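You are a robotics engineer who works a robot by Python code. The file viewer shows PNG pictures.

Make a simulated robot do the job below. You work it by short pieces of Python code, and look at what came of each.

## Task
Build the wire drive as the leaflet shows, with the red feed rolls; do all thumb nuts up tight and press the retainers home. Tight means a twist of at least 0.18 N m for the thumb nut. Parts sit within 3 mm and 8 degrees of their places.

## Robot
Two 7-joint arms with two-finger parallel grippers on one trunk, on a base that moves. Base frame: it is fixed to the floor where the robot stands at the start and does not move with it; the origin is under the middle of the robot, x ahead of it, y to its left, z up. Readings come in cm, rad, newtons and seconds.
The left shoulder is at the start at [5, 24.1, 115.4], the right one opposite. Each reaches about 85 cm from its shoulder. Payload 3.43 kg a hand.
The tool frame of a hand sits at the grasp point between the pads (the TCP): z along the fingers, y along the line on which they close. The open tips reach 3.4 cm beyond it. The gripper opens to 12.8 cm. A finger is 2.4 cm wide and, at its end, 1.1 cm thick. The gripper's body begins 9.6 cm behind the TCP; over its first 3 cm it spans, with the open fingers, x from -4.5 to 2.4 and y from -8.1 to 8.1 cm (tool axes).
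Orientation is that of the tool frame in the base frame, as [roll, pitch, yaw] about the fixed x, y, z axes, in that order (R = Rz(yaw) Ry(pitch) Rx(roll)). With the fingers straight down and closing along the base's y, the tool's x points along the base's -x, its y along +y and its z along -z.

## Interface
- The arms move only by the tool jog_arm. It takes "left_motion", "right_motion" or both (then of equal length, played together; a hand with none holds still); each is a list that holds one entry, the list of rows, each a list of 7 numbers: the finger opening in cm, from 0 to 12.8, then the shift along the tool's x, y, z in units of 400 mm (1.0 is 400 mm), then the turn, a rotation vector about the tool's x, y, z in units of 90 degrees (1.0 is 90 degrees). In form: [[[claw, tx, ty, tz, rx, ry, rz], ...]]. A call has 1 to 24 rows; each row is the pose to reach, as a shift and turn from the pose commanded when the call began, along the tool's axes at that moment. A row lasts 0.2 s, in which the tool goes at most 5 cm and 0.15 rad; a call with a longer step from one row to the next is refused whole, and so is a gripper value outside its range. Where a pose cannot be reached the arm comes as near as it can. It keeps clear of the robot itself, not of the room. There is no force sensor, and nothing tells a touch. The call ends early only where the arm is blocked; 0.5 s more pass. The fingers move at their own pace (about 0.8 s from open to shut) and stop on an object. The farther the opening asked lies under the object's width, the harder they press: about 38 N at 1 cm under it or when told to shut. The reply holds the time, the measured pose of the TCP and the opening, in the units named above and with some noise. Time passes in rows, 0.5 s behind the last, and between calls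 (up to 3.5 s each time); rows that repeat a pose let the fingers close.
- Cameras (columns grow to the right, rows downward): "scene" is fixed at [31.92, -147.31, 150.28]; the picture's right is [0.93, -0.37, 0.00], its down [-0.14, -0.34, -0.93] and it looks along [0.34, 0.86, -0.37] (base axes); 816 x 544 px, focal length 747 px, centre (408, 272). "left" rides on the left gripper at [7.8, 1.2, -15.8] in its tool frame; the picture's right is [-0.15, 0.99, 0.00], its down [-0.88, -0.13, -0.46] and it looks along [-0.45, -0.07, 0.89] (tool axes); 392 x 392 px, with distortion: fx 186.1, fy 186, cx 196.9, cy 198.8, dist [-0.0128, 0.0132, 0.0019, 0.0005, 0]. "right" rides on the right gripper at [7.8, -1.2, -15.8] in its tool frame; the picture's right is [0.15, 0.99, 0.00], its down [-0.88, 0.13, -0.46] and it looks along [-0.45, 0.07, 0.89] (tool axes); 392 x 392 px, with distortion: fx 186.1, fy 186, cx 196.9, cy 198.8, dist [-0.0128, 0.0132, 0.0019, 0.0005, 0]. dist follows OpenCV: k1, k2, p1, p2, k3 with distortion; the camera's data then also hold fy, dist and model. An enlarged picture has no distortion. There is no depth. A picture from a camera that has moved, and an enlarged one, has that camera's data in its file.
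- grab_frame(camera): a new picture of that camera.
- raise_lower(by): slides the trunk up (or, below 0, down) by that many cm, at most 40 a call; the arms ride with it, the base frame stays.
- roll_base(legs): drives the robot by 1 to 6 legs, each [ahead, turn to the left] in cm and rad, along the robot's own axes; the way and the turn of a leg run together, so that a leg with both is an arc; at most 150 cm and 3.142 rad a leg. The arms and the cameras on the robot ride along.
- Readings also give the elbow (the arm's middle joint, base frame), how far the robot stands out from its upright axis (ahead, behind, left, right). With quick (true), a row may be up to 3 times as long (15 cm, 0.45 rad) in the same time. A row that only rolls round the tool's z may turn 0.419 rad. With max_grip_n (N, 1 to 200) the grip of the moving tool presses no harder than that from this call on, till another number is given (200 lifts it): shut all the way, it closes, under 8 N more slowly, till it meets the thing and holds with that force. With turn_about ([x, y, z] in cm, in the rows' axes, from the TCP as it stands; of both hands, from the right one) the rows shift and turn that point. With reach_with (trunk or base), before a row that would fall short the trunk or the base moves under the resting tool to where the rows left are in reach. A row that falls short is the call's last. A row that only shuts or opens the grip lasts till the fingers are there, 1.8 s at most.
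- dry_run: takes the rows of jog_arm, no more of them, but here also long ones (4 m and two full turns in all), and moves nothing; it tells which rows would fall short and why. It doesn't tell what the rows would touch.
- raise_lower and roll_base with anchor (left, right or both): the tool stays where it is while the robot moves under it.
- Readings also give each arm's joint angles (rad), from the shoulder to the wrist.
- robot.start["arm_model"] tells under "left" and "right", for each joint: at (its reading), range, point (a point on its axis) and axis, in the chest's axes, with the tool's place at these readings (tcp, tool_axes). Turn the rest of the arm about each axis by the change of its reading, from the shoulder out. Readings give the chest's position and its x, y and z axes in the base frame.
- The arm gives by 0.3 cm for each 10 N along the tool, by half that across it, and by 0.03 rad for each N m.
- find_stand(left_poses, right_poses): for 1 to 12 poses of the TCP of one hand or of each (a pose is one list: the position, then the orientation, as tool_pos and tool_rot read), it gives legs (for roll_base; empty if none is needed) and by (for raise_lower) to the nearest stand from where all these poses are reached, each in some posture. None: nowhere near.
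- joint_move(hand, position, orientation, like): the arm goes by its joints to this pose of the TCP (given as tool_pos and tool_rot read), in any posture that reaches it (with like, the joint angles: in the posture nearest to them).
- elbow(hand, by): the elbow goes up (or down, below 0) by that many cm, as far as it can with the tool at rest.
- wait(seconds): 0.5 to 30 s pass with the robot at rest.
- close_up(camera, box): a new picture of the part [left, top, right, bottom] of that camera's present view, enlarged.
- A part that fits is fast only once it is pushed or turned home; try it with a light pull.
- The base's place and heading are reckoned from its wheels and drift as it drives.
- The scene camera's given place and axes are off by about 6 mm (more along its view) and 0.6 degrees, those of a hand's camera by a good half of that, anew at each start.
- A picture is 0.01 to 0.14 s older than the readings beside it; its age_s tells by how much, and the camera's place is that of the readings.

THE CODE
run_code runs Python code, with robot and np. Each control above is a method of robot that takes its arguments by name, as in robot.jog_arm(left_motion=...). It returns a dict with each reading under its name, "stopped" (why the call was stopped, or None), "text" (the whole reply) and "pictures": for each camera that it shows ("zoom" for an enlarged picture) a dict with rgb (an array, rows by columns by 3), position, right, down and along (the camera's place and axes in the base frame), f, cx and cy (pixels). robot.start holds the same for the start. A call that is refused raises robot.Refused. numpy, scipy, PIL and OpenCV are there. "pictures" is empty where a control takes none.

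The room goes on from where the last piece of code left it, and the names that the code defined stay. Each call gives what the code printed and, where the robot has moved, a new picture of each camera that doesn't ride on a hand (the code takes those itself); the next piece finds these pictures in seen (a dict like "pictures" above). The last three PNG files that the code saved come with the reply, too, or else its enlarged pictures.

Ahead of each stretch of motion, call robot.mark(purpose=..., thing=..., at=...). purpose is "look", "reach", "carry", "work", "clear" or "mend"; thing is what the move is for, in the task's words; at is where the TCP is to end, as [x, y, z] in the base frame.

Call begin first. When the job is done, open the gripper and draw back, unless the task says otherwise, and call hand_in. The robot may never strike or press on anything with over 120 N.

Request:
begin()

```text
The code runs in /workdir/runs/start0.
t: 0.0
left_tool_pos: [43.71, 5.71, 116.49]
left_tool_rot: [-3.141, 0.0, -3.141]
left_finger_gap: 12.82
left_joint angles: [1.937, 0.271, -1.269, 1.389, -1.265, 2.011, -1.901]
left_elbow: [33.37, 30.66, 126.64]
right_tool_pos: [34.22, -27.68, 109.94]
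right_tool_rot: [-3.141, 0.0, 3.141]
right_finger_gap: 12.77
right_joint angles: [-0.253, 2.251, 0.625, 2.068, -0.86, 1.487, -2.372]
right_elbow: [11.69, -47.63, 134.61]
trunk travel left (down, up): [-32.5, 7.6]
robot x, y, heading: [0.41, 0.02, -0.0]
stands out: [48.2, 28.0, 37.4, 54.9]
chest position: [-0.1, -0.01, 115.39]
chest axes: [[1.0, 0.0, 0.0], [0.0, 1.0, 0.0], [0.0, 0.0, 1.0]]
at 0 s; pictures: scene
```

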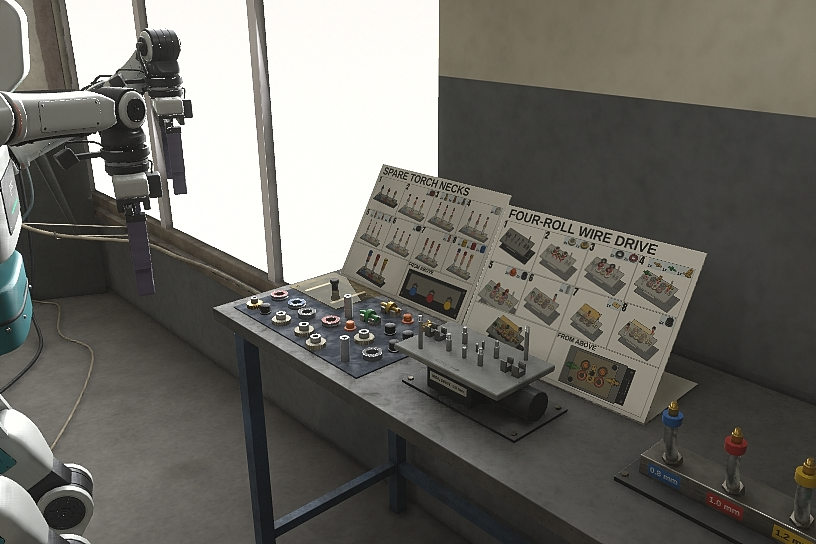

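```python
from PIL import Image
import json
print(robot.start.keys())
print(robot.start['arm_model'])
def zoom(cam, box, name=None):
    r = robot.close_up(camera=cam, box=box)
    p = r['pictures']['zoom']
    if name: Image.fromarray(p['rgb']).save(name)
    return p
z=zoom('scene',[480,190,720,430],'leaf.png'); print(z['rgb'].shape, {k:v for k,v in z.items() if k!='rgb'})
z2=zoom('scene',[230,260,450,400],'mat.png'); print(z2['rgb'].shape)
z3=zoom('scene',[390,300,580,450],'plate.png')
```

```text
dict_keys(['stopped', 'text', 't', 'left_tool_pos', 'left_tool_rot', 'left_finger_gap', 'left_joint angles', 'left_elbow', 'right_tool_pos', 'right_tool_rot', 'right_finger_gap', 'right_joint angles', 'right_elbow', 'trunk travel left (down, up)', 'robot x, y, heading', 'stands out', 'chest position', 'chest axes', 'pictures', 'arm_model'])
{'left': {'at': [1.93662, 0.27053, -1.26903, 1.38858, -1.26536, 2.00992, -1.90031], 'range': [[-1.15192, 2.96706], [-0.40143, 2.56563], [-2.56563, 2.56563], [0.03491, 2.51327], [-2.86234, 2.86234], [-2.00713, 2.00713], [-3.00197, 3.00197]], 'point': [[5.0, 17.68, 0.0], [5.0, 24.12, 0.0], [13.37, 26.6, 3.21], [33.16, 30.56, 11.42], [37.69, 23.2, 16.05], [43.67, 5.73, 24.73], [43.67, 5.73, 19.23]], 'axis': [[0.0, -1.0, 0.0], [-0.3577, 0.0, 0.9338], [-0.8998, -0.2673, -0.3447], [0.4158, -0.2864, -0.8632], [-0.2929, 0.8564, -0.4252], [0.9462, 0.3236, -0.0001], [0.0, 0.0001, 1.0]], 'slides': [False, False, False, False, False, False, False], 'tcp': [43.67, 5.73, 1.13], 'tool_axes': [[-1.0, 0.0, 0.0], [0.0, 1.0, -0.0001], [0.0, -0.0001, -1.0]]}, 'right': {'at': [-0.25255, 2.252, 0.62413, 2.06769, -0.86132, 1.48772, -2.37138], 'range': [[-1.15192, 2.96706], [-0.40143, 2.56563], [-2.56563, 2.56563], [0.03491, 2.51327], [-2.86234, 2.86234], [-2.00713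, 2.00713], [-3.00197, 3.00197]], 'point': [[5.0, -17.67, 0.0], [5.0, -24.11, 0.0], [6.46, -31.34, 5.67], [11.68, -47.46, 19.38], [19.68, -41.81, 19.88], [34.27, -27.66, 18.2], [34.27, -27.66, 12.7]], 'axis': [[0.0, -1.0, 0.0], [-0.9683, 0.0, 0.2498], [0.1573, -0.7768, 0.6098], [-0.4084, 0.511, 0.7564], [0.7154, 0.6938, -0.0825], [-0.6962, 0.7179, 0.0004], [0.0, 0.0006, -1.0]], 'slides': [False, False, False, False, False, False, False], 'tcp': [34.27, -27.65, -5.4], 'tool_axes': [[-1.0, 0.0002, 0.0], [0.0002, 1.0, 0.0006], [0.0, 0.0006, -1.0]]}}
(544, 816, 3) {'position': array([  31.92, -147.31,  150.28]), 'right': array([ 0.9292, -0.3696,  0.    ]), 'down': array([-0.1355, -0.3406, -0.9304]), 'along': array([ 0.3439,  0.8645, -0.3665]), 'f': 1693.9, 'cx': -27.2, 'cy': 185.9, 'age_s': 0.036}
(544, 816, 3)
at 0 s; pictures: leaf.png, mat.png, plate.png
```

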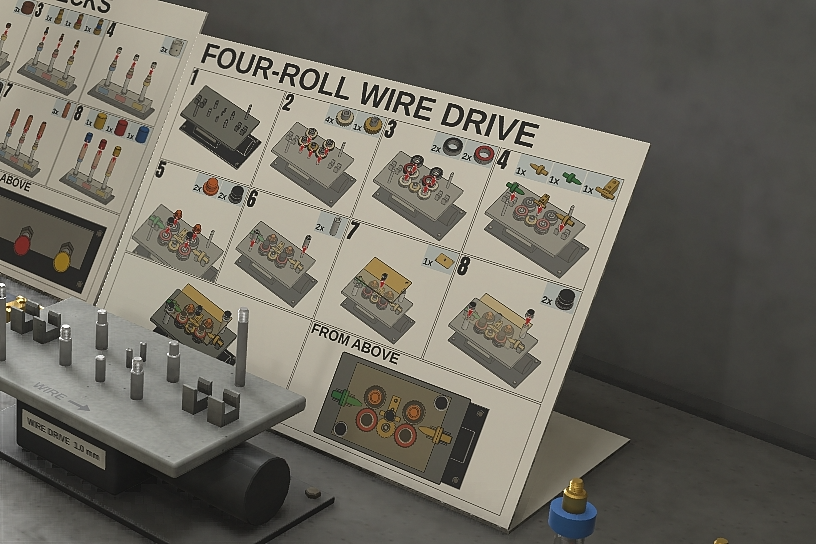

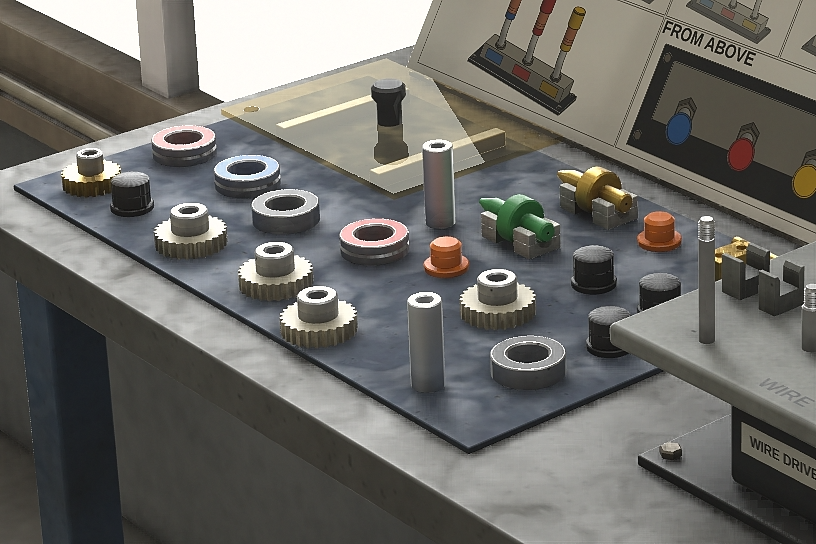

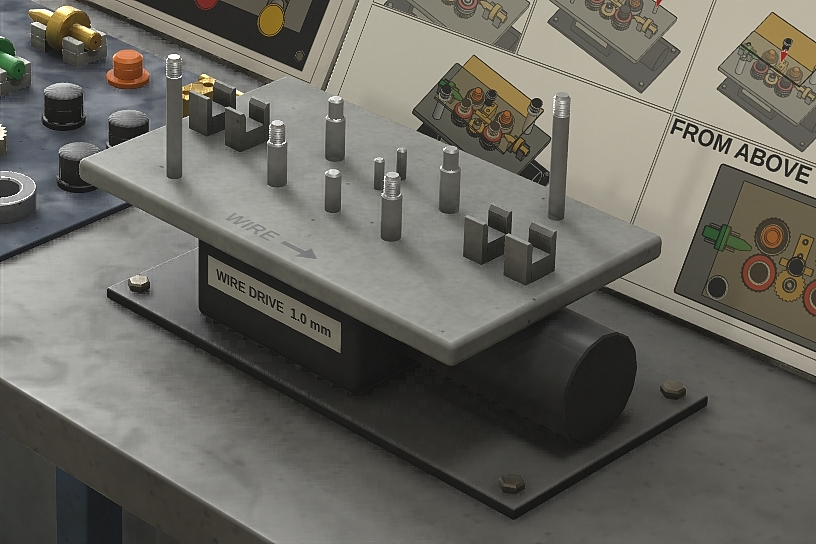

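```python
def zoomc(cam,cx,cy,w,name):
    h = w*2/3 if cam=='scene' else w
    return zoom(cam,[cx-w/2,cy-h/2,cx+w/2,cy+h/2],name)
zoomc('scene',545,250,110,'l1.png');zoomc('scene',635,275,120,'l2.png');zoomc('scene',525,305,110,'l3.png')
```

```text
at 0 s; pictures: l1.png, l2.png, l3.png
```

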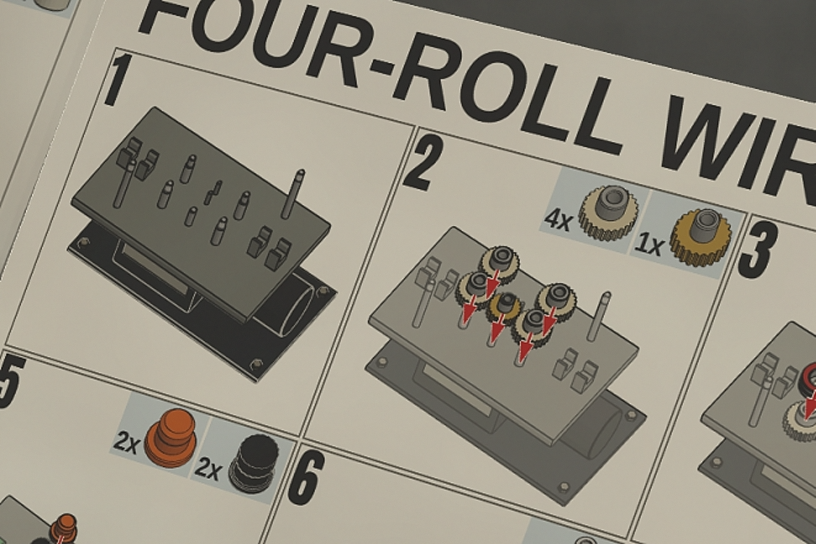

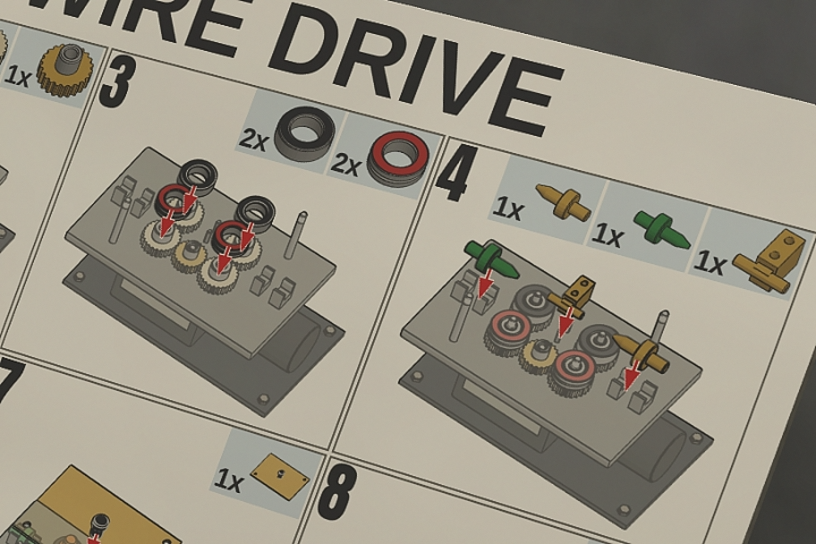

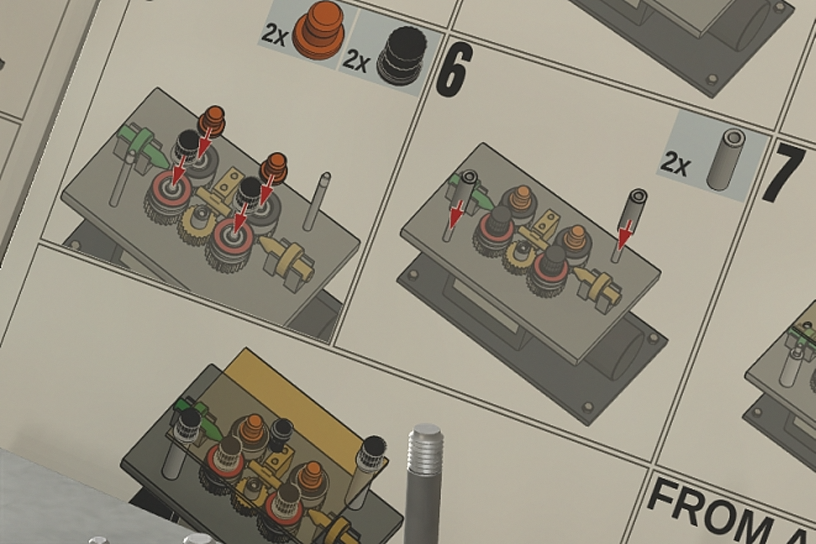

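```python
zoomc('scene',615,330,120,'l4.png');zoomc('scene',597,374,110,'l5.png');zoomc('scene',507,332,80,'l6.png')
```

```text
at 0 s; pictures: l4.png, l5.png, l6.png
```

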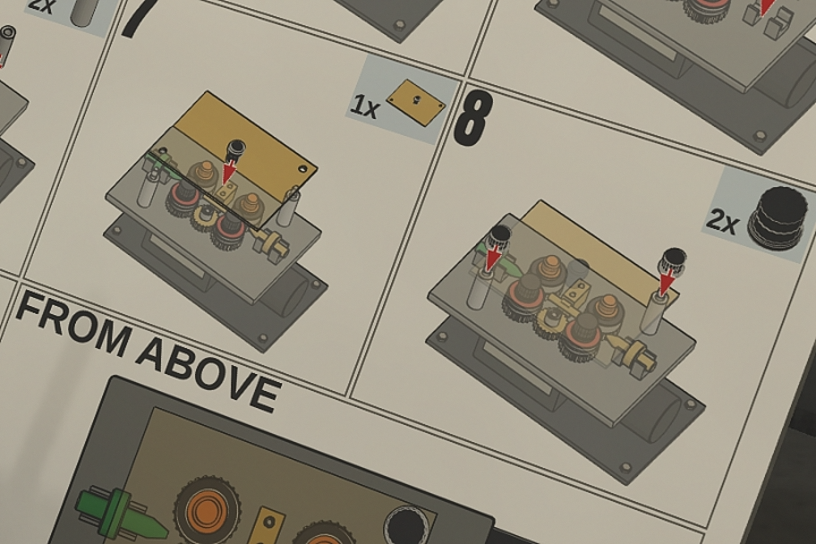

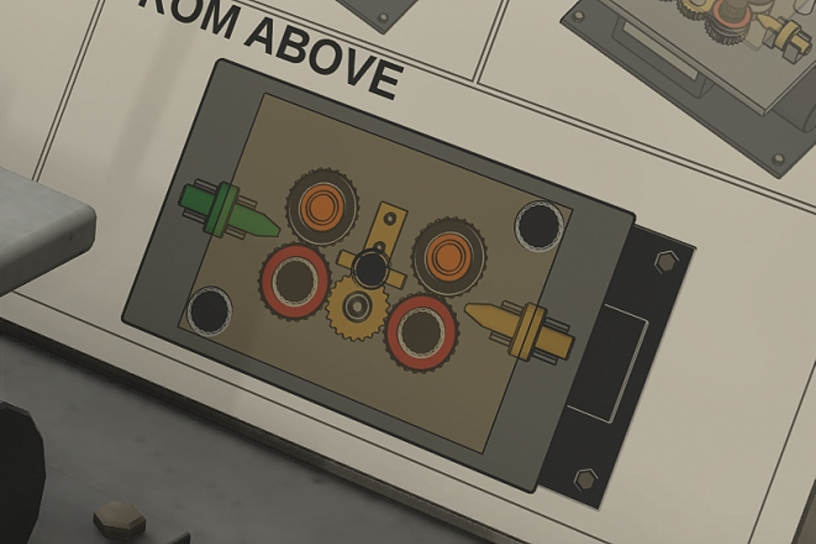

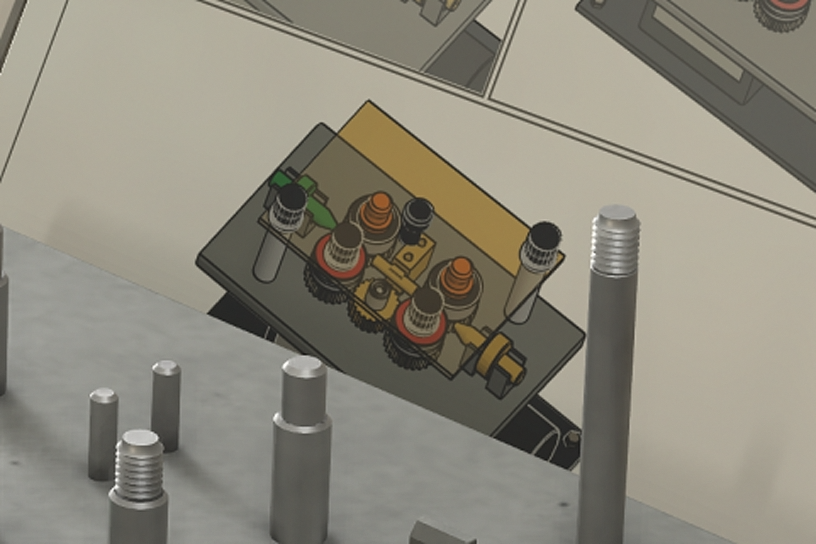

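```python
def grab(cam,name=None):
    r=robot.grab_frame(camera=cam); p=r['pictures'][cam]
    if name: Image.fromarray(p['rgb']).resize((p['rgb'].shape[1]*2,p['rgb'].shape[0]*2),Image.BICUBIC).save(name)
    return p
pl=grab('left','L.png');pr=grab('right','R.png')
print({k:v for k,v in pl.items() if k!='rgb'})
print({k:v for k,v in pr.items() if k!='rgb'})
```

```text
{'position': array([ 35.89,   7.03, 132.31]), 'right': array([ 1.474e-01,  9.890e-01, -1.000e-04]), 'down': array([ 0.8809, -0.1313,  0.4549]), 'along': array([ 0.45  , -0.0671, -0.8905]), 'f': 186.1, 'cx': 196.9, 'cy': 198.8, 'fy': 186.0, 'dist': array([-0.0128,  0.0132,  0.0019,  0.0005,  0.    ]), 'model': 'radial', 'age_s': 0.036}
{'position': array([ 26.53, -28.88, 125.88]), 'right': array([-1.48e-01,  9.89e-01, -8.00e-04]), 'down': array([0.8804, 0.1321, 0.4554]), 'along': array([ 0.4504,  0.0667, -0.8903]), 'f': 186.1, 'cx': 196.9, 'cy': 198.8, 'fy': 186.0, 'dist': array([-0.0128,  0.0132,  0.0019,  0.0005,  0.    ]), 'model': 'radial', 'age_s': 0.057}
at 0 s; pictures: L.png, R.png
```

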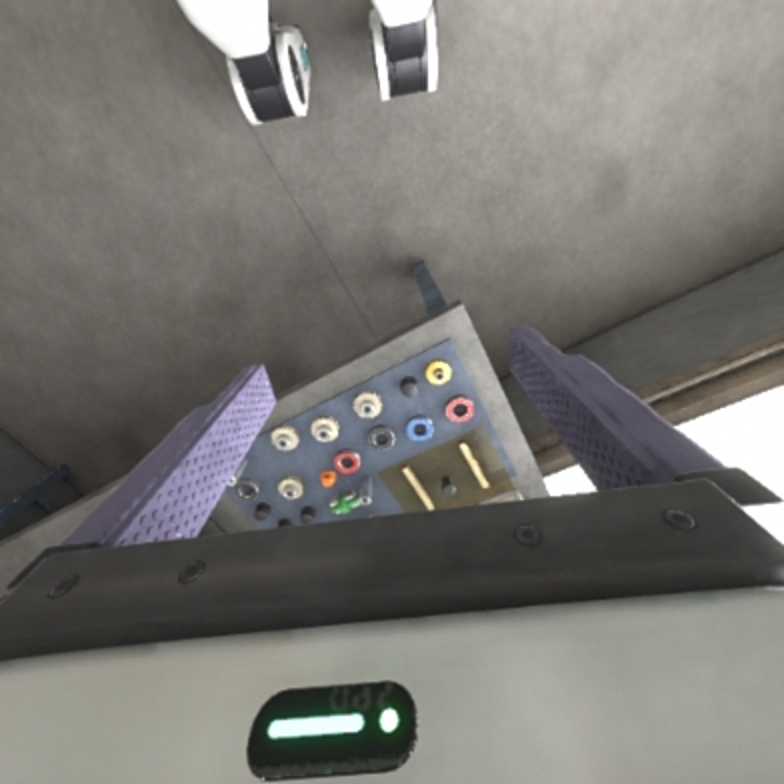

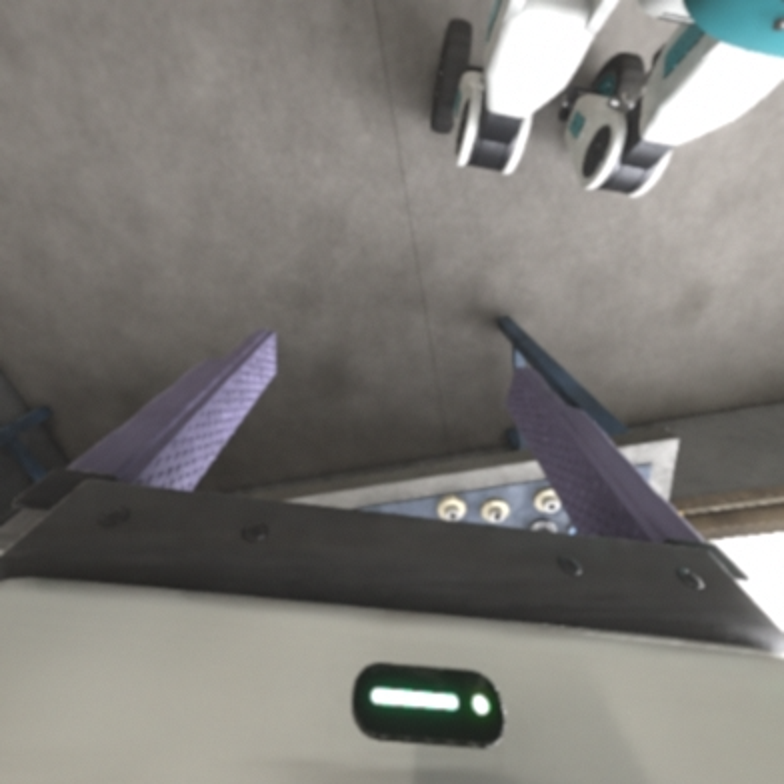

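```python
import cv2, pickle
from scipy.spatial.transform import Rotation as Rot
from scipy.optimize import least_squares
np.set_printoptions(precision=3,suppress=True,linewidth=160)
def camR(p):
    R=np.array([p['right'],p['down'],p['along']],float).T
    u,s,vt=np.linalg.svd(R); return u@vt
def ray(p,u,v):
    if 'dist' in p and p['dist'] is not None:
        K=np.array([[p['f'],0,p['cx']],[0,p.get('fy',p['f']),p['cy']],[0,0,1.]])
        x,y=cv2.undistortPoints(np.array([[[u,v]]],float),K,np.array(p['dist'],float))[0,0]
    else:
        x=(u-p['cx'])/p['f']; y=(v-p['cy'])/p.get('fy',p['f'])
    d=camR(p)@np.array([x,y,1.]); return np.array(p['position'],float), d/np.linalg.norm(d)
def tri(obs):
    A=np.zeros((3,3));b=np.zeros(3)
    for p,u,v in obs:
        o,d=ray(p,u,v);M=np.eye(3)-np.outer(d,d);A+=M;b+=M@o
    X=np.linalg.solve(A,b)
    res=[np.linalg.norm(np.cross(X-ray(p,u,v)[0],ray(p,u,v)[1])) for p,u,v in obs]
    return X,np.array(res)
def onz(p,u,v,z):
    o,d=ray(p,u,v);return o+d*(z-o[2])/d[2]
S0=robot.start['pictures']['scene']
for nm,(a,b) in {'g1':((189,208),(367,405)),'g2':((274,247),(325,429)),'g3':((317,292),(286,438)),'g4':((496,275),(290,488)),'red1':((184,136),(459,410)),'blue':((247,167),(420,429)),'red2':((374,232),(347,462)),'pin':((89,153),(438,373))}.items():
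    print(nm,tri([(z2,*a),(pl,b[0]/2,b[1]/2)]))
print(tri([(z2,15,188),(pl,449/2,340/2)]))
zl=zoom('left',[105,140,285,290],'zl.png'); print({k:v for k,v in zl.items() if k!='rgb'},zl['rgb'].shape)
zr=zoom('right',[170,190,350,300],'zr.png')
```

```text
g1 (array([60.99 , -0.815, 83.173]), array([0.325, 0.325]))
g2 (array([64.18 , -7.971, 83.249]), array([0.279, 0.279]))
g3 (array([ 64.918, -14.399,  83.243]), array([0.259, 0.259]))
g4 (array([ 74.51 , -16.385,  83.485]), array([0.285, 0.285]))
red1 (array([63.996, 12.787, 82.132]), array([0.733, 0.733]))
blue (array([66.476,  6.493, 82.192]), array([0.727, 0.727]))
red2 (array([70.853, -6.044, 82.511]), array([0.691, 0.691]))
pin (array([57.375, 10.177, 82.856]), array([0.451, 0.451]))
(array([53.283, 12.399, 80.349]), array([0.69, 0.69]))
{'position': array([ 35.89,   7.03, 132.31]), 'right': array([ 0.147,  0.989, -0.   ]), 'down': array([ 0.881, -0.131,  0.455]), 'along': array([ 0.45 , -0.067, -0.89 ]), 'f': 403.6, 'cx': 200.2, 'cy': 161.2, 'age_s': 0.036} (392, 392, 3)
at 0 s; pictures: zl.png, zr.png
```

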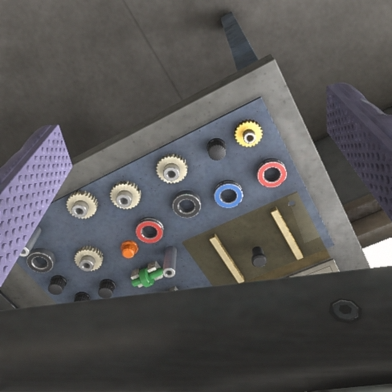

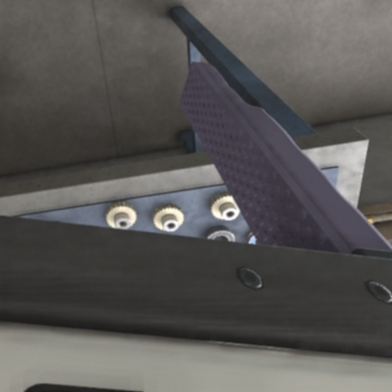

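```python
P1=zoomc('scene',482,355,150,'p1.png'); P2=zoomc('scene',375,320,136,'p2.png'); P3=zoomc('scene',295,312,136,'p3.png')
for p in (P1,P2,P3): print(p['f'],p['cx'],p['cy'])
```

```text
4065.4 5.4 -179.5
4483.9 606.0 -16.0
4483.9 1086.0 32.0
at 0 s; pictures: p1.png, p2.png, p3.png
```

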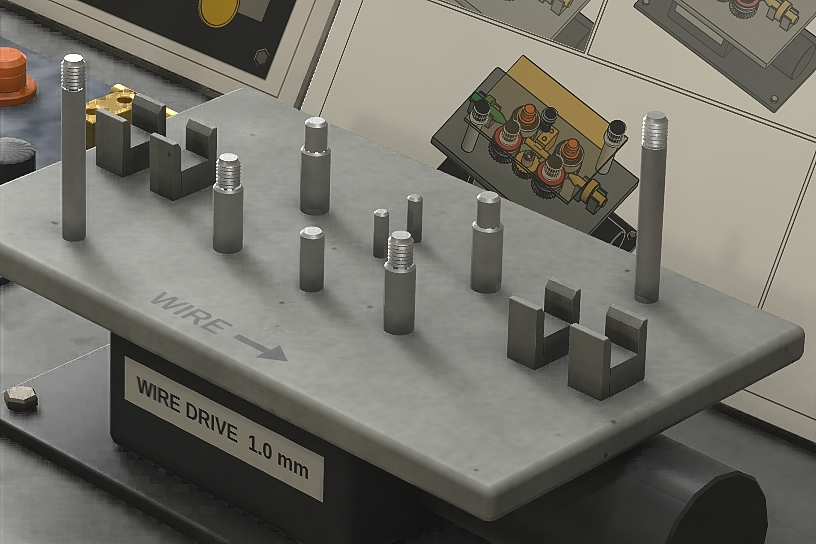

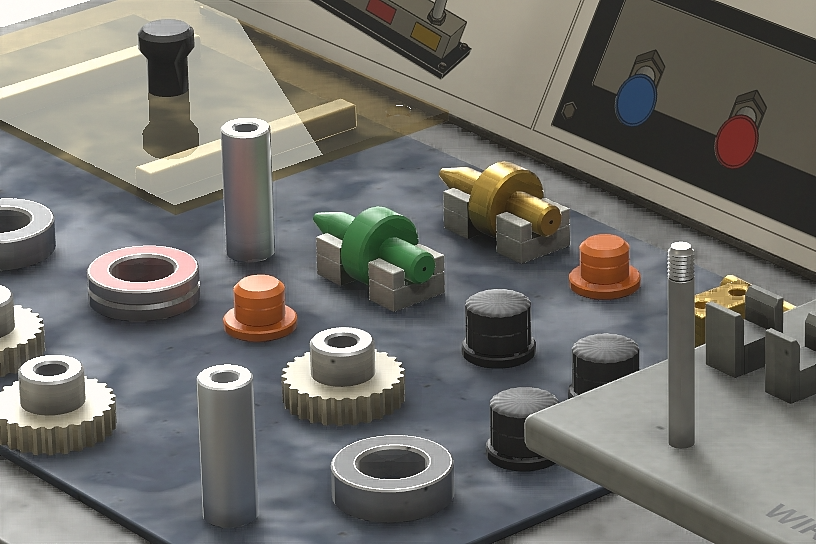

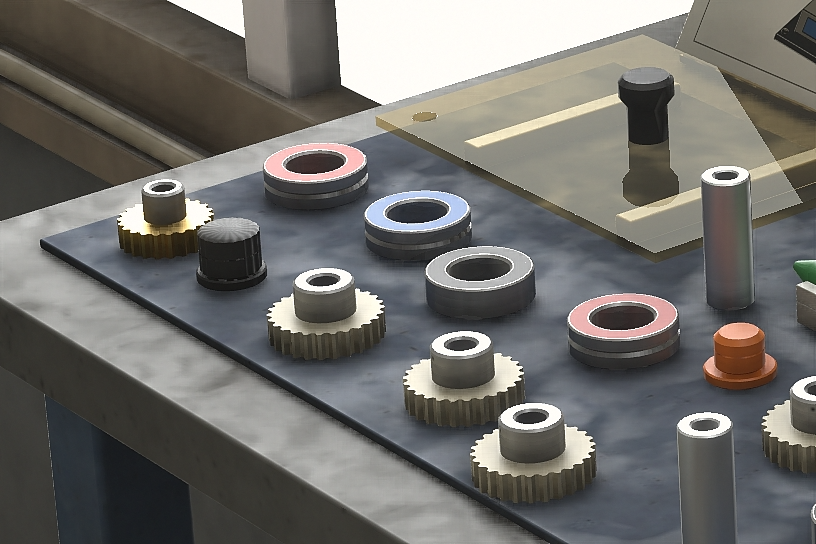

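```python
def height(p,X,u,v):
    o,d=ray(p,u,v); t=((X[:2]-o[:2])@d[:2])/(d[:2]@d[:2]); return (o+t*d)[2]
def width(p,X,px): 
    return px*((X-p['position'])@p['along'])/p['f']
zm=80.7
print('mat corners',onz(z2,15,187,zm),onz(z2,470,449,zm))
for nm,p,top,zt,w in [('pinion',P3,(163,187),83.0,(43,97)),('nut0',P3,(229,230),83.0,(62,71)),('red0',P3,(316,161),82.1,(60,105)),('blue',P3,(418,210),82.1,(60,107)),('grey0',P3,(480,267),82.1,(62,110)),('red1',P3,(623,314),82.1,(64,112)),
  ('g0',P3,(324,280),83.2,(61,120)),('g1',P3,(462,343),83.2,(63,123)),('g2',P3,(531,416),83.2,(65,126)),('g3',P2,(342,341),83.2,(63,124)),('sp0',P2,(246,127),86.2,(48,23)),('sp1',P2,(225,376),86.2,(55,26)),
  ('ret0',P2,(260,284),82.7,(50,73)),('ret1',P2,(604,244),82.7,(50,71)),('nut1',P2,(498,302),83,(64,74)),('nut2',P2,(605,346),83,(66,74)),('nut3',P2,(524,402),83,(66,74)),('grey1',P2,(392,460),82.1,(70,122)),
  ('green',P2,(380,245),82.7,(70,)),('brass',P2,(506,198),82.7,(70,)),('mid',P2,(730,290),83,(70,)),('knob',P3,(646,80),85.5,(40,55))]:
    X=onz(p,*top,zt);print(nm,X,[round(width(p,X,a),2) for a in w])
print('table edge',onz(S0,213,308,80.4),onz(S0,600,540,80.4))
print('baseplate',[onz(z3,*a,81) for a in [(107,290),(514,511),(708,396)]])
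for zp in (87,88,89,90):
  print(zp,'plate',[onz(z3,*a,zp) for a in [(80,160),(449,350),(662,238),(286,76)]])
print('leaf',onz(S0,643,422,80.4),onz(S0,475,341,80.4),onz(S0,341,276,80.4))
```

```text
mat corners [52.487 11.214 80.7  ] [ 68.371 -29.742  80.7  ]
pinion [56.884  9.43  83.   ] [np.float64(1.62), np.float64(3.65)]
nut0 [58.381  4.562 83.   ] [np.float64(2.28), np.float64(2.61)]
red0 [63.198 11.861 82.1  ] [np.float64(2.32), np.float64(4.06)]
blue [65.731  5.8   82.1  ] [np.float64(2.26), np.float64(4.03)]
grey0 [66.595 -0.11  82.1  ] [np.float64(2.27), np.float64(4.03)]
red1 [70.325 -5.951 82.1  ] [np.float64(2.29), np.float64(4.01)]
g0 [60.564 -1.514 83.2  ] [np.float64(2.18), np.float64(4.29)]
g1 [63.849 -8.45  83.2  ] [np.float64(2.19), np.float64(4.27)]
g2 [ 64.583 -14.853  83.2  ] [np.float64(2.18), np.float64(4.22)]
g3 [ 74.304 -16.508  83.2  ] [np.float64(2.14), np.float64(4.21)]
sp0 [74.774 -4.446 86.2  ] [np.float64(1.73), np.float64(0.83)]
sp1 [ 68.131 -23.385  86.2  ] [np.float64(1.75), np.float64(0.83)]
ret0 [ 73.391 -10.151  82.7  ] [np.float64(1.76), np.float64(2.57)]
ret1 [ 85.861 -11.513  82.7  ] [np.float64(1.79), np.float64(2.54)]
nut1 [ 80.437 -15.203  83.   ] [np.float64(2.22), np.float64(2.57)]
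nut2 [ 82.61  -19.787  83.   ] [np.float64(2.24), np.float64(2.51)]
nut3 [ 78.568 -22.697  83.   ] [np.float64(2.18), np.float64(2.45)]
grey1 [ 73.704 -23.347  82.1  ] [np.float64(2.29), np.float64(3.99)]
green [78.372 -8.626 82.7  ] [np.float64(2.51)]
brass [84.002 -6.455 82.7  ] [np.float64(2.57)]
mid [ 88.297 -17.288  83.   ] [np.float64(2.44)]
knob [75.152  7.053 85.5  ] [np.float64(1.53), np.float64(2.11)]
table edge [48.042 13.149 80.4  ] [ 85.217 -82.698  80.4  ]
baseplate [array([ 75.745, -34.14 ,  81.   ]), array([ 85.414, -59.027,  81.   ]), array([ 98.661, -54.089,  81.   ])]
87 plate [array([ 75.482, -31.055,  87.   ]), array([ 84.232, -54.597,  87.   ]), array([ 98.694, -49.18 ,  87.   ]), array([ 89.497, -25.809,  87.   ])]
88 plate [array([ 74.794, -32.892,  88.   ]), array([ 83.405, -56.062,  88.   ]), array([ 97.639, -50.731,  88.   ]), array([ 88.587, -27.729,  88.   ])]
89 plate [array([ 74.105, -34.729,  89.   ]), array([ 82.578, -57.527,  89.   ]), array([ 96.583, -52.281,  89.   ]), array([ 87.677, -29.649,  89.   ])]
90 plate [array([ 73.417, -36.566,  90.   ]), array([ 81.752, -58.993,  90.   ]), array([ 95.528, -53.832,  90.   ]), array([ 86.768, -31.569,  90.   ])]
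leaf [108.823 -61.436  80.4  ] [ 95.969 -23.76   80.4  ] [80.798 21.192 80.4  ]
at 0 s; pictures: none, as the robot has not moved
```

```python
AM=robot.start['arm_model']
def fk(q,side='right',full=False):
    m=AM[side]; R=np.eye(3); t=np.zeros(3); pts=[];axs=[]
    for i in range(7):
        a=np.array(m['axis'][i],float);a/=np.linalg.norm(a);p=np.array(m['point'][i],float)
        pts.append(R@p+t);axs.append(R@a)
        Ri=Rot.from_rotvec(a*(q[i]-m['at'][i])).as_matrix()
        t=R@(p-Ri@p)+t; R=R@Ri
    P=R@np.array(m['tcp'])+t; RR=R@np.array(m['tool_axes']).T
    return (P,RR,np.array(pts),np.array(axs)) if full else (P,RR)
def Rdown(yaw):  # yaw=0: tool x toward -x base
    return Rot.from_euler('z',yaw).as_matrix()@np.diag([-1.,1,-1])
def ik(P,R,q0,side='right',w=0.02):
    rg=np.array(AM[side]['range'])
    def f(q):
        p,r=fk(q,side)
        return np.r_[p-P,20*Rot.from_matrix(r@R.T).as_rotvec(),w*(q-q0)]
    s=least_squares(f,np.clip(q0,rg[:,0]+.02,rg[:,1]-.02),bounds=(rg[:,0]+.01,rg[:,1]-.01))
    return s.x,np.linalg.norm(s.fun[:6])
q0=np.array(AM['right']['at'])
P,R,pts,axs=fk(q0,full=True);print(P,pts,np.linalg.norm(pts[3]-pts[1]),np.linalg.norm(pts[5]-pts[3]))
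# robot's own front
print('knee',tri([(pr,600/2,155/2),(pl,405/2,65/2)]),tri([(pr,495/2,150/2),(pl,268/2,90/2),(S0,70,505)]))
def ony(p,u,v,y):
    o,d=ray(p,u,v);return o+d*(y-o[1])/d[1]
print(ony(S0,95,500,-10),ony(S0,33,300,-5), 'wheel',onz(pr,455/2,132/2,8),onz(pr,455/2,20/2,8))
TH=np.radians(21.2);U=np.array([np.cos(TH),np.sin(TH),0]);V=np.array([-np.sin(TH),np.cos(TH),0])
def uv(X): return np.array([X[0]*U[0]+X[1]*U[1],X[0]*V[0]+X[1]*V[1]]+list(X[2:]))
def xy(u,v,z): return u*U+v*V+np.array([0,0,z])
for nm,a in dict(postL=(74,236),FL=(228,247),RL=(315,209),pin=(312,286),FR=(399,328),RR=(486,287),m1=(381,254),m2=(415,239),postR=(646,297)).items(): print(nm,uv(onz(P1,*a,88)))
print('leg',uv(ony(S0,250,400,0)))
zoom('scene',[0,250,450,544],'legs.png');
```

```text
[ 34.27 -27.65  -5.4 ] [[  5.   -17.67   0.  ]
 [  5.   -24.11   0.  ]
 [  6.46 -31.34   5.67]
 [ 11.68 -47.46  19.38]
 [ 19.68 -41.81  19.88]
 [ 34.27 -27.66  18.2 ]
 [ 34.27 -27.66  12.7 ]] 31.07135819368056 30.062277026200128
knee (array([ 9.741, 13.254, 31.377]), array([0.135, 0.135])) (array([ 15.101, -12.345,  53.62 ]), array([1.582, 1.104, 0.909]))
[ 18.926 -10.     52.722] [14.433 -5.    95.208] wheel [  6.488 -15.816   8.   ] [-14.494 -20.658   8.   ]
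postL [ 60.151 -62.171  88.   ]
FL [ 63.331 -66.199  88.   ]
RL [ 67.452 -66.268  88.   ]
pin [ 63.37  -69.949  88.   ]
FR [ 63.33  -73.758  88.   ]
RR [ 67.446 -73.829  88.   ]
m1 [ 66.661 -69.97   88.   ]
m2 [ 68.28  -70.017  88.   ]
postR [ 70.704 -77.785  88.   ]
leg [ 49.053 -19.026  62.677]
at 0 s; pictures: legs.png
```

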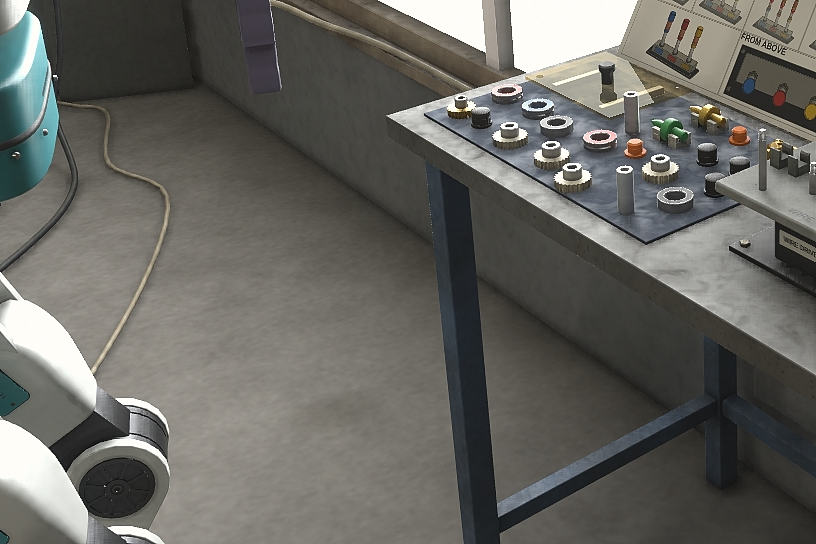

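```python
pts_uv=[(56.5,-12,83),(56.5,-12,98),(63,-12,82),(72.6,-20.6,86),(72.6,-20.6,102),(76,-36,83),(76,-48,83),(55,-37,83),(55,-46,85),(55,-46,103),(60,-62,97),(60,-62,106),(70.7,-77.8,96),(70.7,-77.8,106),(65.4,-80,91),(63.3,-70,91)]
def evalstand(u,v,hd,cz,verbose=False):
    Rb=Rot.from_euler('z',hd).as_matrix(); c=xy(u,v,cz); out=[]
    rg=np.array(AM['right']['range'])
    for a in pts_uv:
        P=Rb.T@(xy(*a)-c); R=Rb.T@Rdown(TH)
        q,e=ik(P,R,np.array([0.4,1.6,0.3,1.4,-0.9,1.5,-1.8]))
        m=np.minimum(q-rg[:,0],rg[:,1]-q)
        out.append((e,m[:6].min(),q[3],q[5]))
        if verbose: print(a,q,round(e,2),fk(q,full=True)[2][3])
    out=np.array(out);return out[:,0].max(),out[:,1].min(),out[:,2].min(),out[:,2].max(),out[:,3].max()
for u in (20,24):
  for v in (-22,-28,-34):
    for hd in (0,10,21):
      for cz in (115.4,):
        print(u,v,hd,cz,np.round(evalstand(u,v,np.radians(hd),cz),2))
```

```text
20 -22 0 115.4 [22.79  0.01  0.29  2.28  2.  ]
20 -22 10 115.4 [18.56  0.01  0.69  2.22  2.  ]
20 -22 21 115.4 [13.81  0.01  1.08  2.22  1.92]
20 -28 0 115.4 [27.25  0.01  0.32  2.32  2.  ]
20 -28 10 115.4 [23.03  0.01  0.68  2.25  2.  ]
20 -28 21 115.4 [18.17  0.01  0.83  2.19  1.95]
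20 -34 0 115.4 [31.93  0.01  0.29  2.34  2.  ]
20 -34 10 115.4 [27.71  0.01  0.37  2.27  1.94]
20 -34 21 115.4 [22.75  0.01  0.55  2.19  1.98]
24 -22 0 115.4 [21.7   0.01  0.81  2.34  2.  ]
24 -22 10 115.4 [17.86  0.01  1.02  2.29  2.  ]
24 -22 21 115.4 [13.52  0.01  1.28  2.36  1.96]
24 -28 0 115.4 [26.23  0.01  0.66  2.37  2.  ]
24 -28 10 115.4 [22.37  0.01  0.78  2.31  1.97]
24 -28 21 115.4 [17.91  0.01  1.09  2.33  1.98]
24 -34 0 115.4 [30.96  0.01  0.68  2.39  1.94]
24 -34 10 115.4 [27.08  0.01  0.85  2.33  1.98]
24 -34 21 115.4 [22.5   0.01  0.79  2.26  2.  ]
at 0 s; pictures: none, as the robot has not moved
```

```python
evalstand(20,-22,np.radians(21),115.4,True)
print()
evalstand(16,-22,np.radians(21),121,True)
```

```text
(56.5, -12, 83) [ 1.031 -0.109 -1.296  1.502 -2.15   1.824 -1.686] 0.0 [ 31.535 -18.809 -15.274]
(56.5, -12, 98) [-1.142  2.556  1.318  2.161 -1.313  0.901 -1.629] 13.81 [ 29.677 -39.64   10.737]
(63, -12, 82) [ 1.086 -0.148 -1.261  1.234 -2.157  1.735 -1.889] 0.0 [ 32.164 -17.639 -13.628]
(72.6, -20.6, 86) [ 1.213 -0.012 -1.15   1.079 -2.093  1.747 -2.178] 0.0 [ 34.307 -21.885 -10.081]
(72.6, -20.6, 102) [-1.142  2.556  1.305  1.775 -1.255  1.075 -2.01 ] 11.3 [ 29.685 -39.646  10.711]
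(76, -36, 83) [ 1.117  0.315 -1.05   1.187 -2.112  1.72  -2.43 ] 0.0 [ 32.421 -32.063 -12.259]
(76, -48, 83) [ 1.056  0.552 -0.944  1.247 -2.094  1.724 -2.63 ] 0.0 [ 29.309 -38.975 -12.392]
(55, -37, 83) [ 0.752  0.63  -0.972  2.146 -2.106  1.925 -1.927] 0.0 [ 23.616 -41.023 -18.245]
(55, -46, 85) [ 0.645  0.893 -0.747  2.215 -1.994  1.893 -2.125] 0.0 [ 18.513 -47.395 -15.513]
(55, -46, 103) [-0.431  2.349  0.626  2.167 -0.95   1.24  -2.246] 0.0 [ 15.928 -45.366  19.854]
(60, -62, 97) [-0.46   2.052  0.351  1.895 -1.202  1.299 -2.678] 0.0 [ 13.326 -51.281  12.563]
(60, -62, 106) [-0.323  2.107  0.428  1.801 -1.066  1.508 -2.73 ] 0.0 [ 11.983 -50.348  15.107]
(70.7, -77.8, 96) [ 1.798  1.156 -1.779  1.212 -1.571  1.559 -2.992] 3.27 [ 19.023 -51.694   2.816]
(70.7, -77.8, 106) [-1.142  2.032  1.373  1.154 -1.558  1.757 -2.992] 3.98 [ 19.314 -51.001   6.116]
(65.4, -80, 91) [ 1.851  1.313 -1.963  1.374 -1.571  1.44  -2.992] 3.12 [ 14.531 -53.621   1.94 ]
(63.3, -70, 91) [ 0.722  1.179 -0.486  1.608 -1.862  1.845 -2.922] 0.0 [ 14.735 -52.405  -8.37 ]

(56.5, -12, 83) [ 0.975 -0.131 -1.303  1.278 -2.24   1.688 -1.86 ] 0.0 [ 30.534 -18.139 -16.668]
(56.5, -12, 98) [-1.142  2.556  1.155  2.124 -1.391  0.763 -1.693] 15.33 [ 29.752 -39.729  10.432]
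(63, -12, 82) [ 1.049 -0.223 -1.262  0.929 -2.227  1.575 -2.076] 0.0 [ 31.152 -15.377 -14.328]
(72.6, -20.6, 86) [ 1.202 -0.145 -1.152  0.69  -2.161  1.568 -2.388] 0.0 [ 33.666 -17.803 -10.196]
(72.6, -20.6, 102) [ 1.461 -0.12  -1.086  0.792 -2.011  1.835 -2.319] 0.0 [ 35.487 -18.62   -2.421]
(76, -36, 83) [ 1.131  0.164 -1.078  0.792 -2.161  1.537 -2.617] 0.0 [ 33.35  -27.438 -12.275]
(76, -48, 83) [ 1.087  0.398 -0.998  0.874 -2.141  1.547 -2.792] 0.0 [ 31.395 -34.566 -12.628]
(55, -37, 83) [ 0.714  0.59  -1.013  1.927 -2.221  1.781 -2.081] 0.0 [ 23.295 -39.952 -19.488]
(55, -46, 85) [ 0.628  0.823 -0.83   2.003 -2.126  1.765 -2.255] 0.0 [ 19.122 -45.829 -17.156]
(55, -46, 103) [-0.639  2.413  0.608  2.072 -1.06   1.105 -2.256] 0.0 [ 20.564 -43.913  18.194]
(60, -62, 97) [ 0.807  1.063 -0.573  1.75  -1.874  1.912 -2.689] 0.0 [ 17.745 -50.672  -9.873]
(60, -62, 106) [-0.554  2.176  0.453  1.71  -1.083  1.336 -2.765] 0.0 [ 16.194 -49.109  14.669]
(70.7, -77.8, 96) [ 1.671  1.044 -1.806  1.075 -1.571  1.396 -2.992] 4.06 [ 22.244 -49.927   1.264]
(70.7, -77.8, 106) [ 1.86   1.037 -1.778  1.066 -1.571  1.598 -2.992] 4.53 [ 21.855 -49.807   4.587]
(65.4, -80, 91) [ 1.645  1.183 -1.908  1.218 -1.571  1.283 -2.992] 3.68 [ 18.504 -52.092   0.331]
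(63.3, -70, 91) [ 0.8    1.059 -0.645  1.41  -1.955  1.722 -2.992] 0.0 [ 17.769 -50.547 -10.175]
at 0 s; pictures: none, as the robot has not moved
```

```python
def evalstand(u,v,hd,cz,verbose=False,q0=np.array([1.4,0.7,-1.2,1.5,-1.7,1.6,0.5])):
    Rb=Rot.from_euler('z',hd).as_matrix(); c=xy(u,v,cz); out=[]
    rg=np.array(AM['right']['range'])
    for a in pts_uv:
        P=Rb.T@(xy(*a)-c); R=Rb.T@Rdown(TH+np.pi)
        q,e=ik(P,R,q0)
        m=np.minimum(q-rg[:,0],rg[:,1]-q)
        out.append((e,m[:6].min(),q[3],q[5]))
        if verbose: print(a,q,round(e,2),uv(Rb@fk(q,full=True)[2][3]+c))
    out=np.array(out);return out[:,0].max(),out[:,1].min(),out[:,2].min(),out[:,2].max(),out[:,3].max()
for u in (16,20):
  for v in (-22,-28):
    for hd in (10,21,30):
      for cz in (115.4,120):
        print(u,v,hd,cz,np.round(evalstand(u,v,np.radians(hd),cz),2))
evalstand(19,-25,np.radians(21),115.4,True)
# leaflet lean: side edge lies in a plane v=const
def onv(p,u_,v_,vv):
    o,d=ray(p,u_,v_);return o+d*(vv-o@V)/(d@V)
for a,b in [((643,422),(707,253)),((341,276),(383,165)),((463,322),(510,195))]:
    f=uv(onz(S0,*a,80.5));print(f,uv(onv(S0,*b,f[1])))
```

```text
16 -22 10 115.4 [2.11 0.01 0.13 1.87 2.  ]
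16 -22 10 120 [1.71 0.01 0.13 1.87 1.91]
16 -22 21 115.4 [0.   0.01 0.37 2.06 2.  ]
16 -22 21 120 [0.   0.09 0.55 2.07 1.91]
16 -22 30 115.4 [0.   0.01 0.75 2.2  2.  ]
16 -22 30 120 [0.   0.12 0.84 2.21 1.88]
16 -28 10 115.4 [4.54 0.01 0.13 1.85 1.99]
16 -28 10 120 [4.86 0.01 0.13 1.85 1.91]
16 -28 21 115.4 [0.36 0.01 0.31 2.04 2.  ]
16 -28 21 120 [0.79 0.01 0.3  2.04 1.91]
16 -28 30 115.4 [0.   0.01 0.8  2.19 2.  ]
16 -28 30 120 [0.   0.11 0.8  2.19 1.89]
20 -22 10 115.4 [0.   0.01 0.26 2.04 2.  ]
20 -22 10 120 [0.18 0.01 0.5  2.04 1.91]
20 -22 21 115.4 [0.   0.01 0.83 2.22 2.  ]
20 -22 21 120 [0.   0.11 0.92 2.22 1.9 ]
20 -22 30 115.4 [0.   0.01 1.02 2.35 2.  ]
20 -22 30 120 [0.   0.11 1.1  2.35 1.89]
20 -28 10 115.4 [3.4  0.01 0.66 2.01 2.  ]
20 -28 10 120 [3.64 0.01 0.56 2.01 1.91]
20 -28 21 115.4 [0.   0.01 0.77 2.19 2.  ]
20 -28 21 120 [0.   0.04 0.76 2.19 1.91]
20 -28 30 115.4 [0.   0.01 1.07 2.33 2.  ]
20 -28 30 120 [0.   0.11 1.07 2.33 1.9 ]
(56.5, -12, 83) [ 1.207 -0.18  -1.462  1.347 -1.96   1.654  1.488] 0.0 [ 52.189 -41.7   104.868]
(56.5, -12, 98) [ 1.535 -0.199 -1.331  1.37  -1.656  1.805  1.551] 0.0 [ 53.946 -41.173 114.81 ]
(63, -12, 82) [ 1.245 -0.236 -1.452  1.05  -1.942  1.577  1.263] 0.0 [ 52.138 -40.025 106.12 ]
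(72.6, -20.6, 86) [ 1.362 -0.098 -1.388  0.895 -1.86   1.596  0.967] 0.0 [ 54.005 -44.218 109.399]
(72.6, -20.6, 102) [ 1.645 -0.13  -1.282  0.839 -1.704  1.827  0.96 ] 0.0 [ 54.301 -43.286 118.241]
(76, -36, 83) [ 1.299  0.272 -1.369  1.077 -1.861  1.556  0.777] 0.0 [ 53.28  -55.657 107.618]
(76, -48, 83) [ 1.276  0.545 -1.338  1.186 -1.832  1.546  0.611] 0.0 [ 50.344 -63.616 107.846]
(55, -37, 83) [ 1.12   0.636 -1.378  2.074 -1.926  1.668  1.381] 0.0 [ 47.535 -66.033 104.363]
(55, -46, 85) [ 1.15   0.943 -1.336  2.172 -1.834  1.617  1.191] 0.0 [ 42.092 -73.135 107.735]
(55, -46, 103) [ 1.585  0.899 -1.185  2.125 -1.345  1.901  1.262] 0.0 [ 44.579 -72.309 116.456]
(60, -62, 97) [ 1.385  1.247 -1.181  1.904 -1.557  1.792  0.644] 0.0 [ 35.4   -77.965 113.999]
(60, -62, 106) [ 1.629  1.179 -1.179  1.809 -1.435  1.997  0.66 ] 0.0 [ 37.309 -77.122 116.947]
(70.7, -77.8, 96) [ 1.47   1.035 -1.231  1.032 -1.747  1.76  -0.032] 0.0 [ 41.254 -74.889 114.304]
(70.7, -77.8, 106) [ 1.703  0.954 -1.239  0.899 -1.794  1.96  -0.089] 0.0 [ 43.069 -73.381 118.617]
(65.4, -80, 91) [ 1.311  1.24  -1.233  1.256 -1.679  1.631 -0.005] 0.0 [ 35.458 -77.875 112.993]
(63.3, -70, 91) [ 1.287  1.274 -1.244  1.639 -1.649  1.63   0.345] 0.0 [ 34.443 -78.26  112.965]
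[ 79.094 -96.706  80.5  ] [ 93.433 -96.706 107.29 ]
[82.841 -9.661 80.5  ] [ 97.268  -9.661 106.553]
[ 85.601 -49.029  80.5  ] [ 99.432 -49.029 106.434]
at 0 s; pictures: none, as the robot has not moved
```

```python
tgt=xy(20,-22,0)[:2]-np.array([0.3,0.0]); a=np.arctan2(tgt[1],tgt[0]); d=np.linalg.norm(tgt)
robot.mark(purpose='reach',thing='gear',at=[64.0,-8.5,100.0])
r=robot.roll_base(legs=[[0,float(a)],[float(d),0],[0,float(np.radians(23)-a)]]);print(r['text'])
r=robot.raise_lower(by=4.5);print(r['text'])
pl1=grab('left','L.png');pr1=grab('right','R.png')
```

```text
t: 5.6
left_tool_pos: [62.71, 10.72, 116.43]
left_tool_rot: [3.141, 0.0, -2.71]
left_finger_gap: 12.82
left_joint angles: [1.936, 0.272, -1.269, 1.391, -1.265, 2.009, -1.901]
left_elbow: [43.11, 28.94, 126.87]
right_tool_pos: [68.31, -23.55, 109.98]
right_tool_rot: [-3.141, 0.001, -2.71]
right_finger_gap: 12.77
right_joint angles: [-0.253, 2.253, 0.625, 2.068, -0.86, 1.487, -2.37]
right_elbow: [56.04, -51.02, 134.92]
trunk travel left (down, up): [-32.5, 7.6]
robot x, y, heading: [25.39, -12.51, 0.43]
stands out: [48.2, 28.0, 37.4, 54.9]
chest position: [25.49, -12.61, 115.39]
chest axes: [[0.9087, 0.4175, 0.0001], [-0.4175, 0.9087, 0.0001], [0.0, -0.0002, 1.0]]
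t: 6.8
left_tool_pos: [62.67, 10.79, 120.9]
left_tool_rot: [3.141, 0.0, -2.71]
left_finger_gap: 12.82
left_joint angles: [1.936, 0.274, -1.272, 1.391, -1.264, 2.007, -1.901]
left_elbow: [42.55, 28.98, 131.14]
right_tool_pos: [68.2, -23.54, 114.48]
right_tool_rot: [3.14, 0.001, -2.71]
right_finger_gap: 12.77
right_joint angles: [-0.257, 2.251, 0.627, 2.068, -0.864, 1.487, -2.37]
right_elbow: [56.12, -50.91, 139.25]
trunk travel left (down, up): [-37.0, 3.1]
robot x, y, heading: [25.39, -12.51, 0.43]
stands out: [48.2, 28.0, 37.5, 54.9]
chest position: [25.48, -12.7, 119.99]
chest axes: [[0.9085, 0.4178, -0.0002], [-0.4178, 0.9085, 0.0001], [0.0002, 0.0, 1.0]]
at 7 s; pictures: scene, L.png, R.png
```

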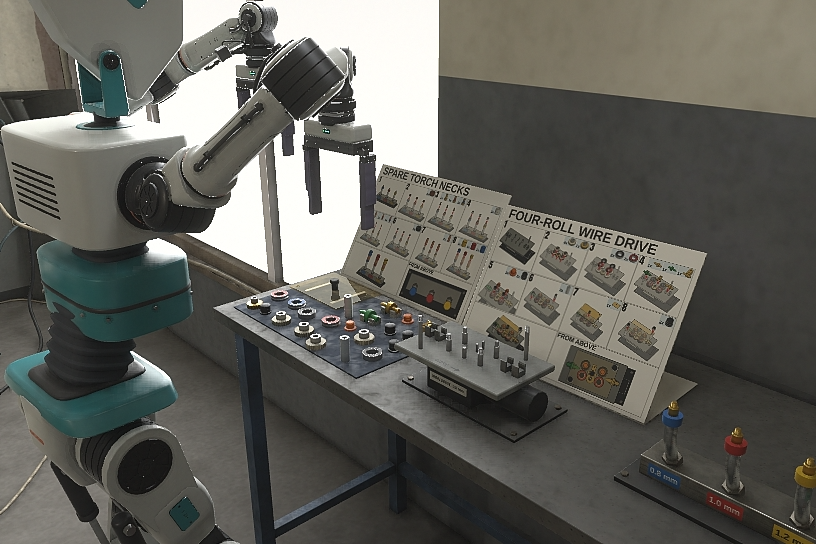

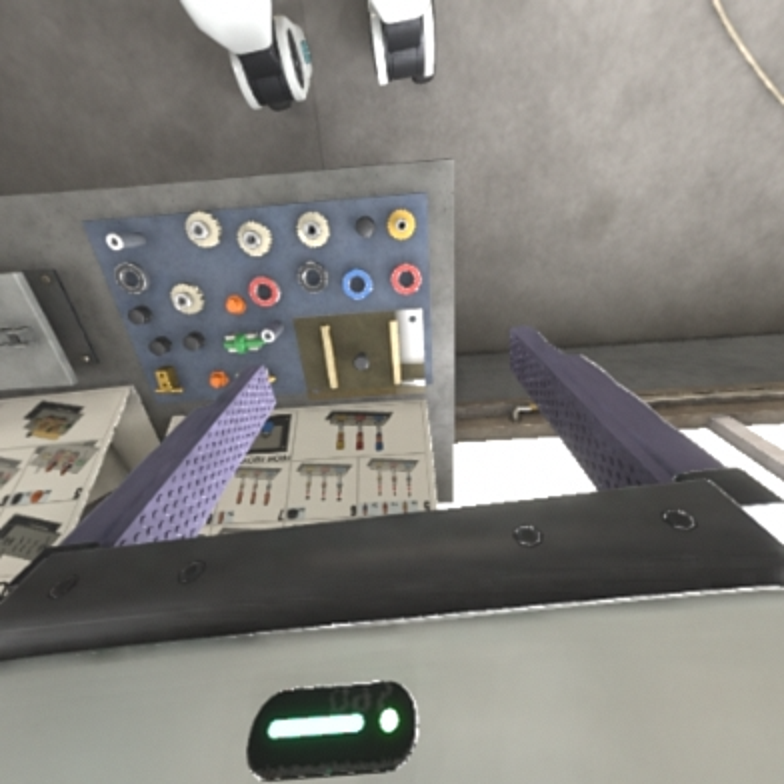

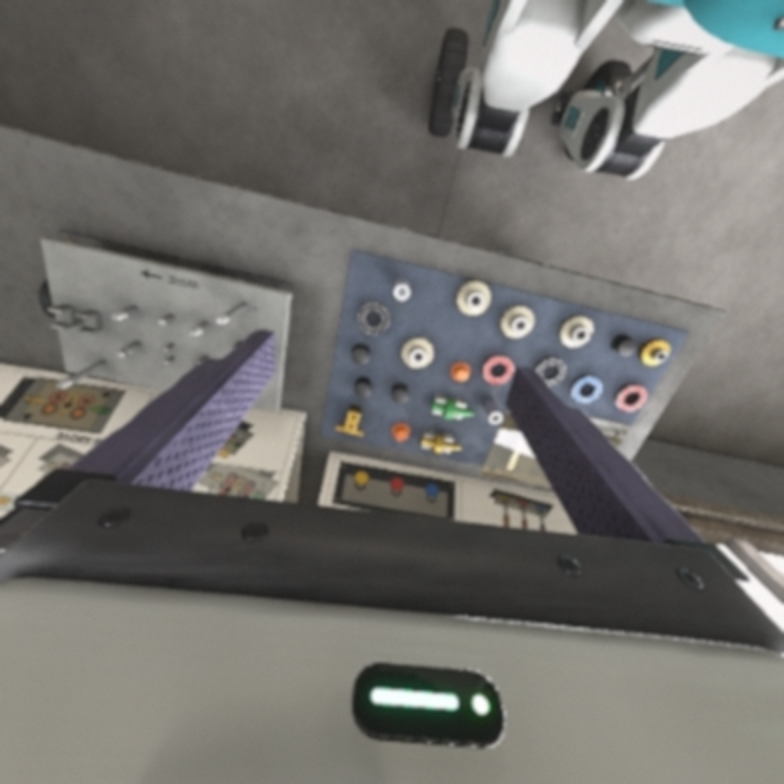

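```python
import time
t0=time.time()
rs=[robot.grab_frame(camera='right') for i in range(8)]
print(time.time()-t0, rs[0].keys()); print(rs[0]['text'])
for r in rs: print(r.get('t'),r.get('right_tool_pos'),r.get('right_tool_rot'),r['pictures']['right']['position'],np.array2string(r['pictures']['right']['along'],precision=4),np.array2string(r['pictures']['right']['right'],precision=4))
r=robot.close_up(camera='right',box=[150,110,290,250]);print(r.keys(),r['text'])
Image.fromarray(r['pictures']['zoom']['rgb']).resize((784,784),Image.BICUBIC).save('a.png')
```

```text
2.736715078353882 dict_keys(['stopped', 'text', 'taken', 'pictures'])
taken
None None None [ 61.73 -27.86 130.23] [ 0.3803  0.2496 -0.8906] [-0.547   0.8371  0.001 ]
None None None [ 61.73 -27.86 130.23] [ 0.3803  0.2496 -0.8906] [-0.547   0.8371  0.001 ]
None None None [ 61.73 -27.86 130.23] [ 0.3803  0.2496 -0.8906] [-0.547   0.8371  0.001 ]
None None None [ 61.73 -27.86 130.23] [ 0.3803  0.2496 -0.8906] [-0.547   0.8371  0.001 ]
None None None [ 61.73 -27.86 130.23] [ 0.3803  0.2496 -0.8906] [-0.547   0.8371  0.001 ]
None None None [ 61.73 -27.86 130.23] [ 0.3803  0.2496 -0.8906] [-0.547   0.8371  0.001 ]
None None None [ 61.73 -27.86 130.23] [ 0.3803  0.2496 -0.8906] [-0.547   0.8371  0.001 ]
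None None None [ 61.73 -27.86 130.23] [ 0.3803  0.2496 -0.8906] [-0.547   0.8371  0.001 ]
dict_keys(['stopped', 'text', '2.79 times; it has an f, cx and cy of its own', 'pictures']) 2.79 times; it has an f, cx and cy of its own
at 7 s; pictures: a.png
```

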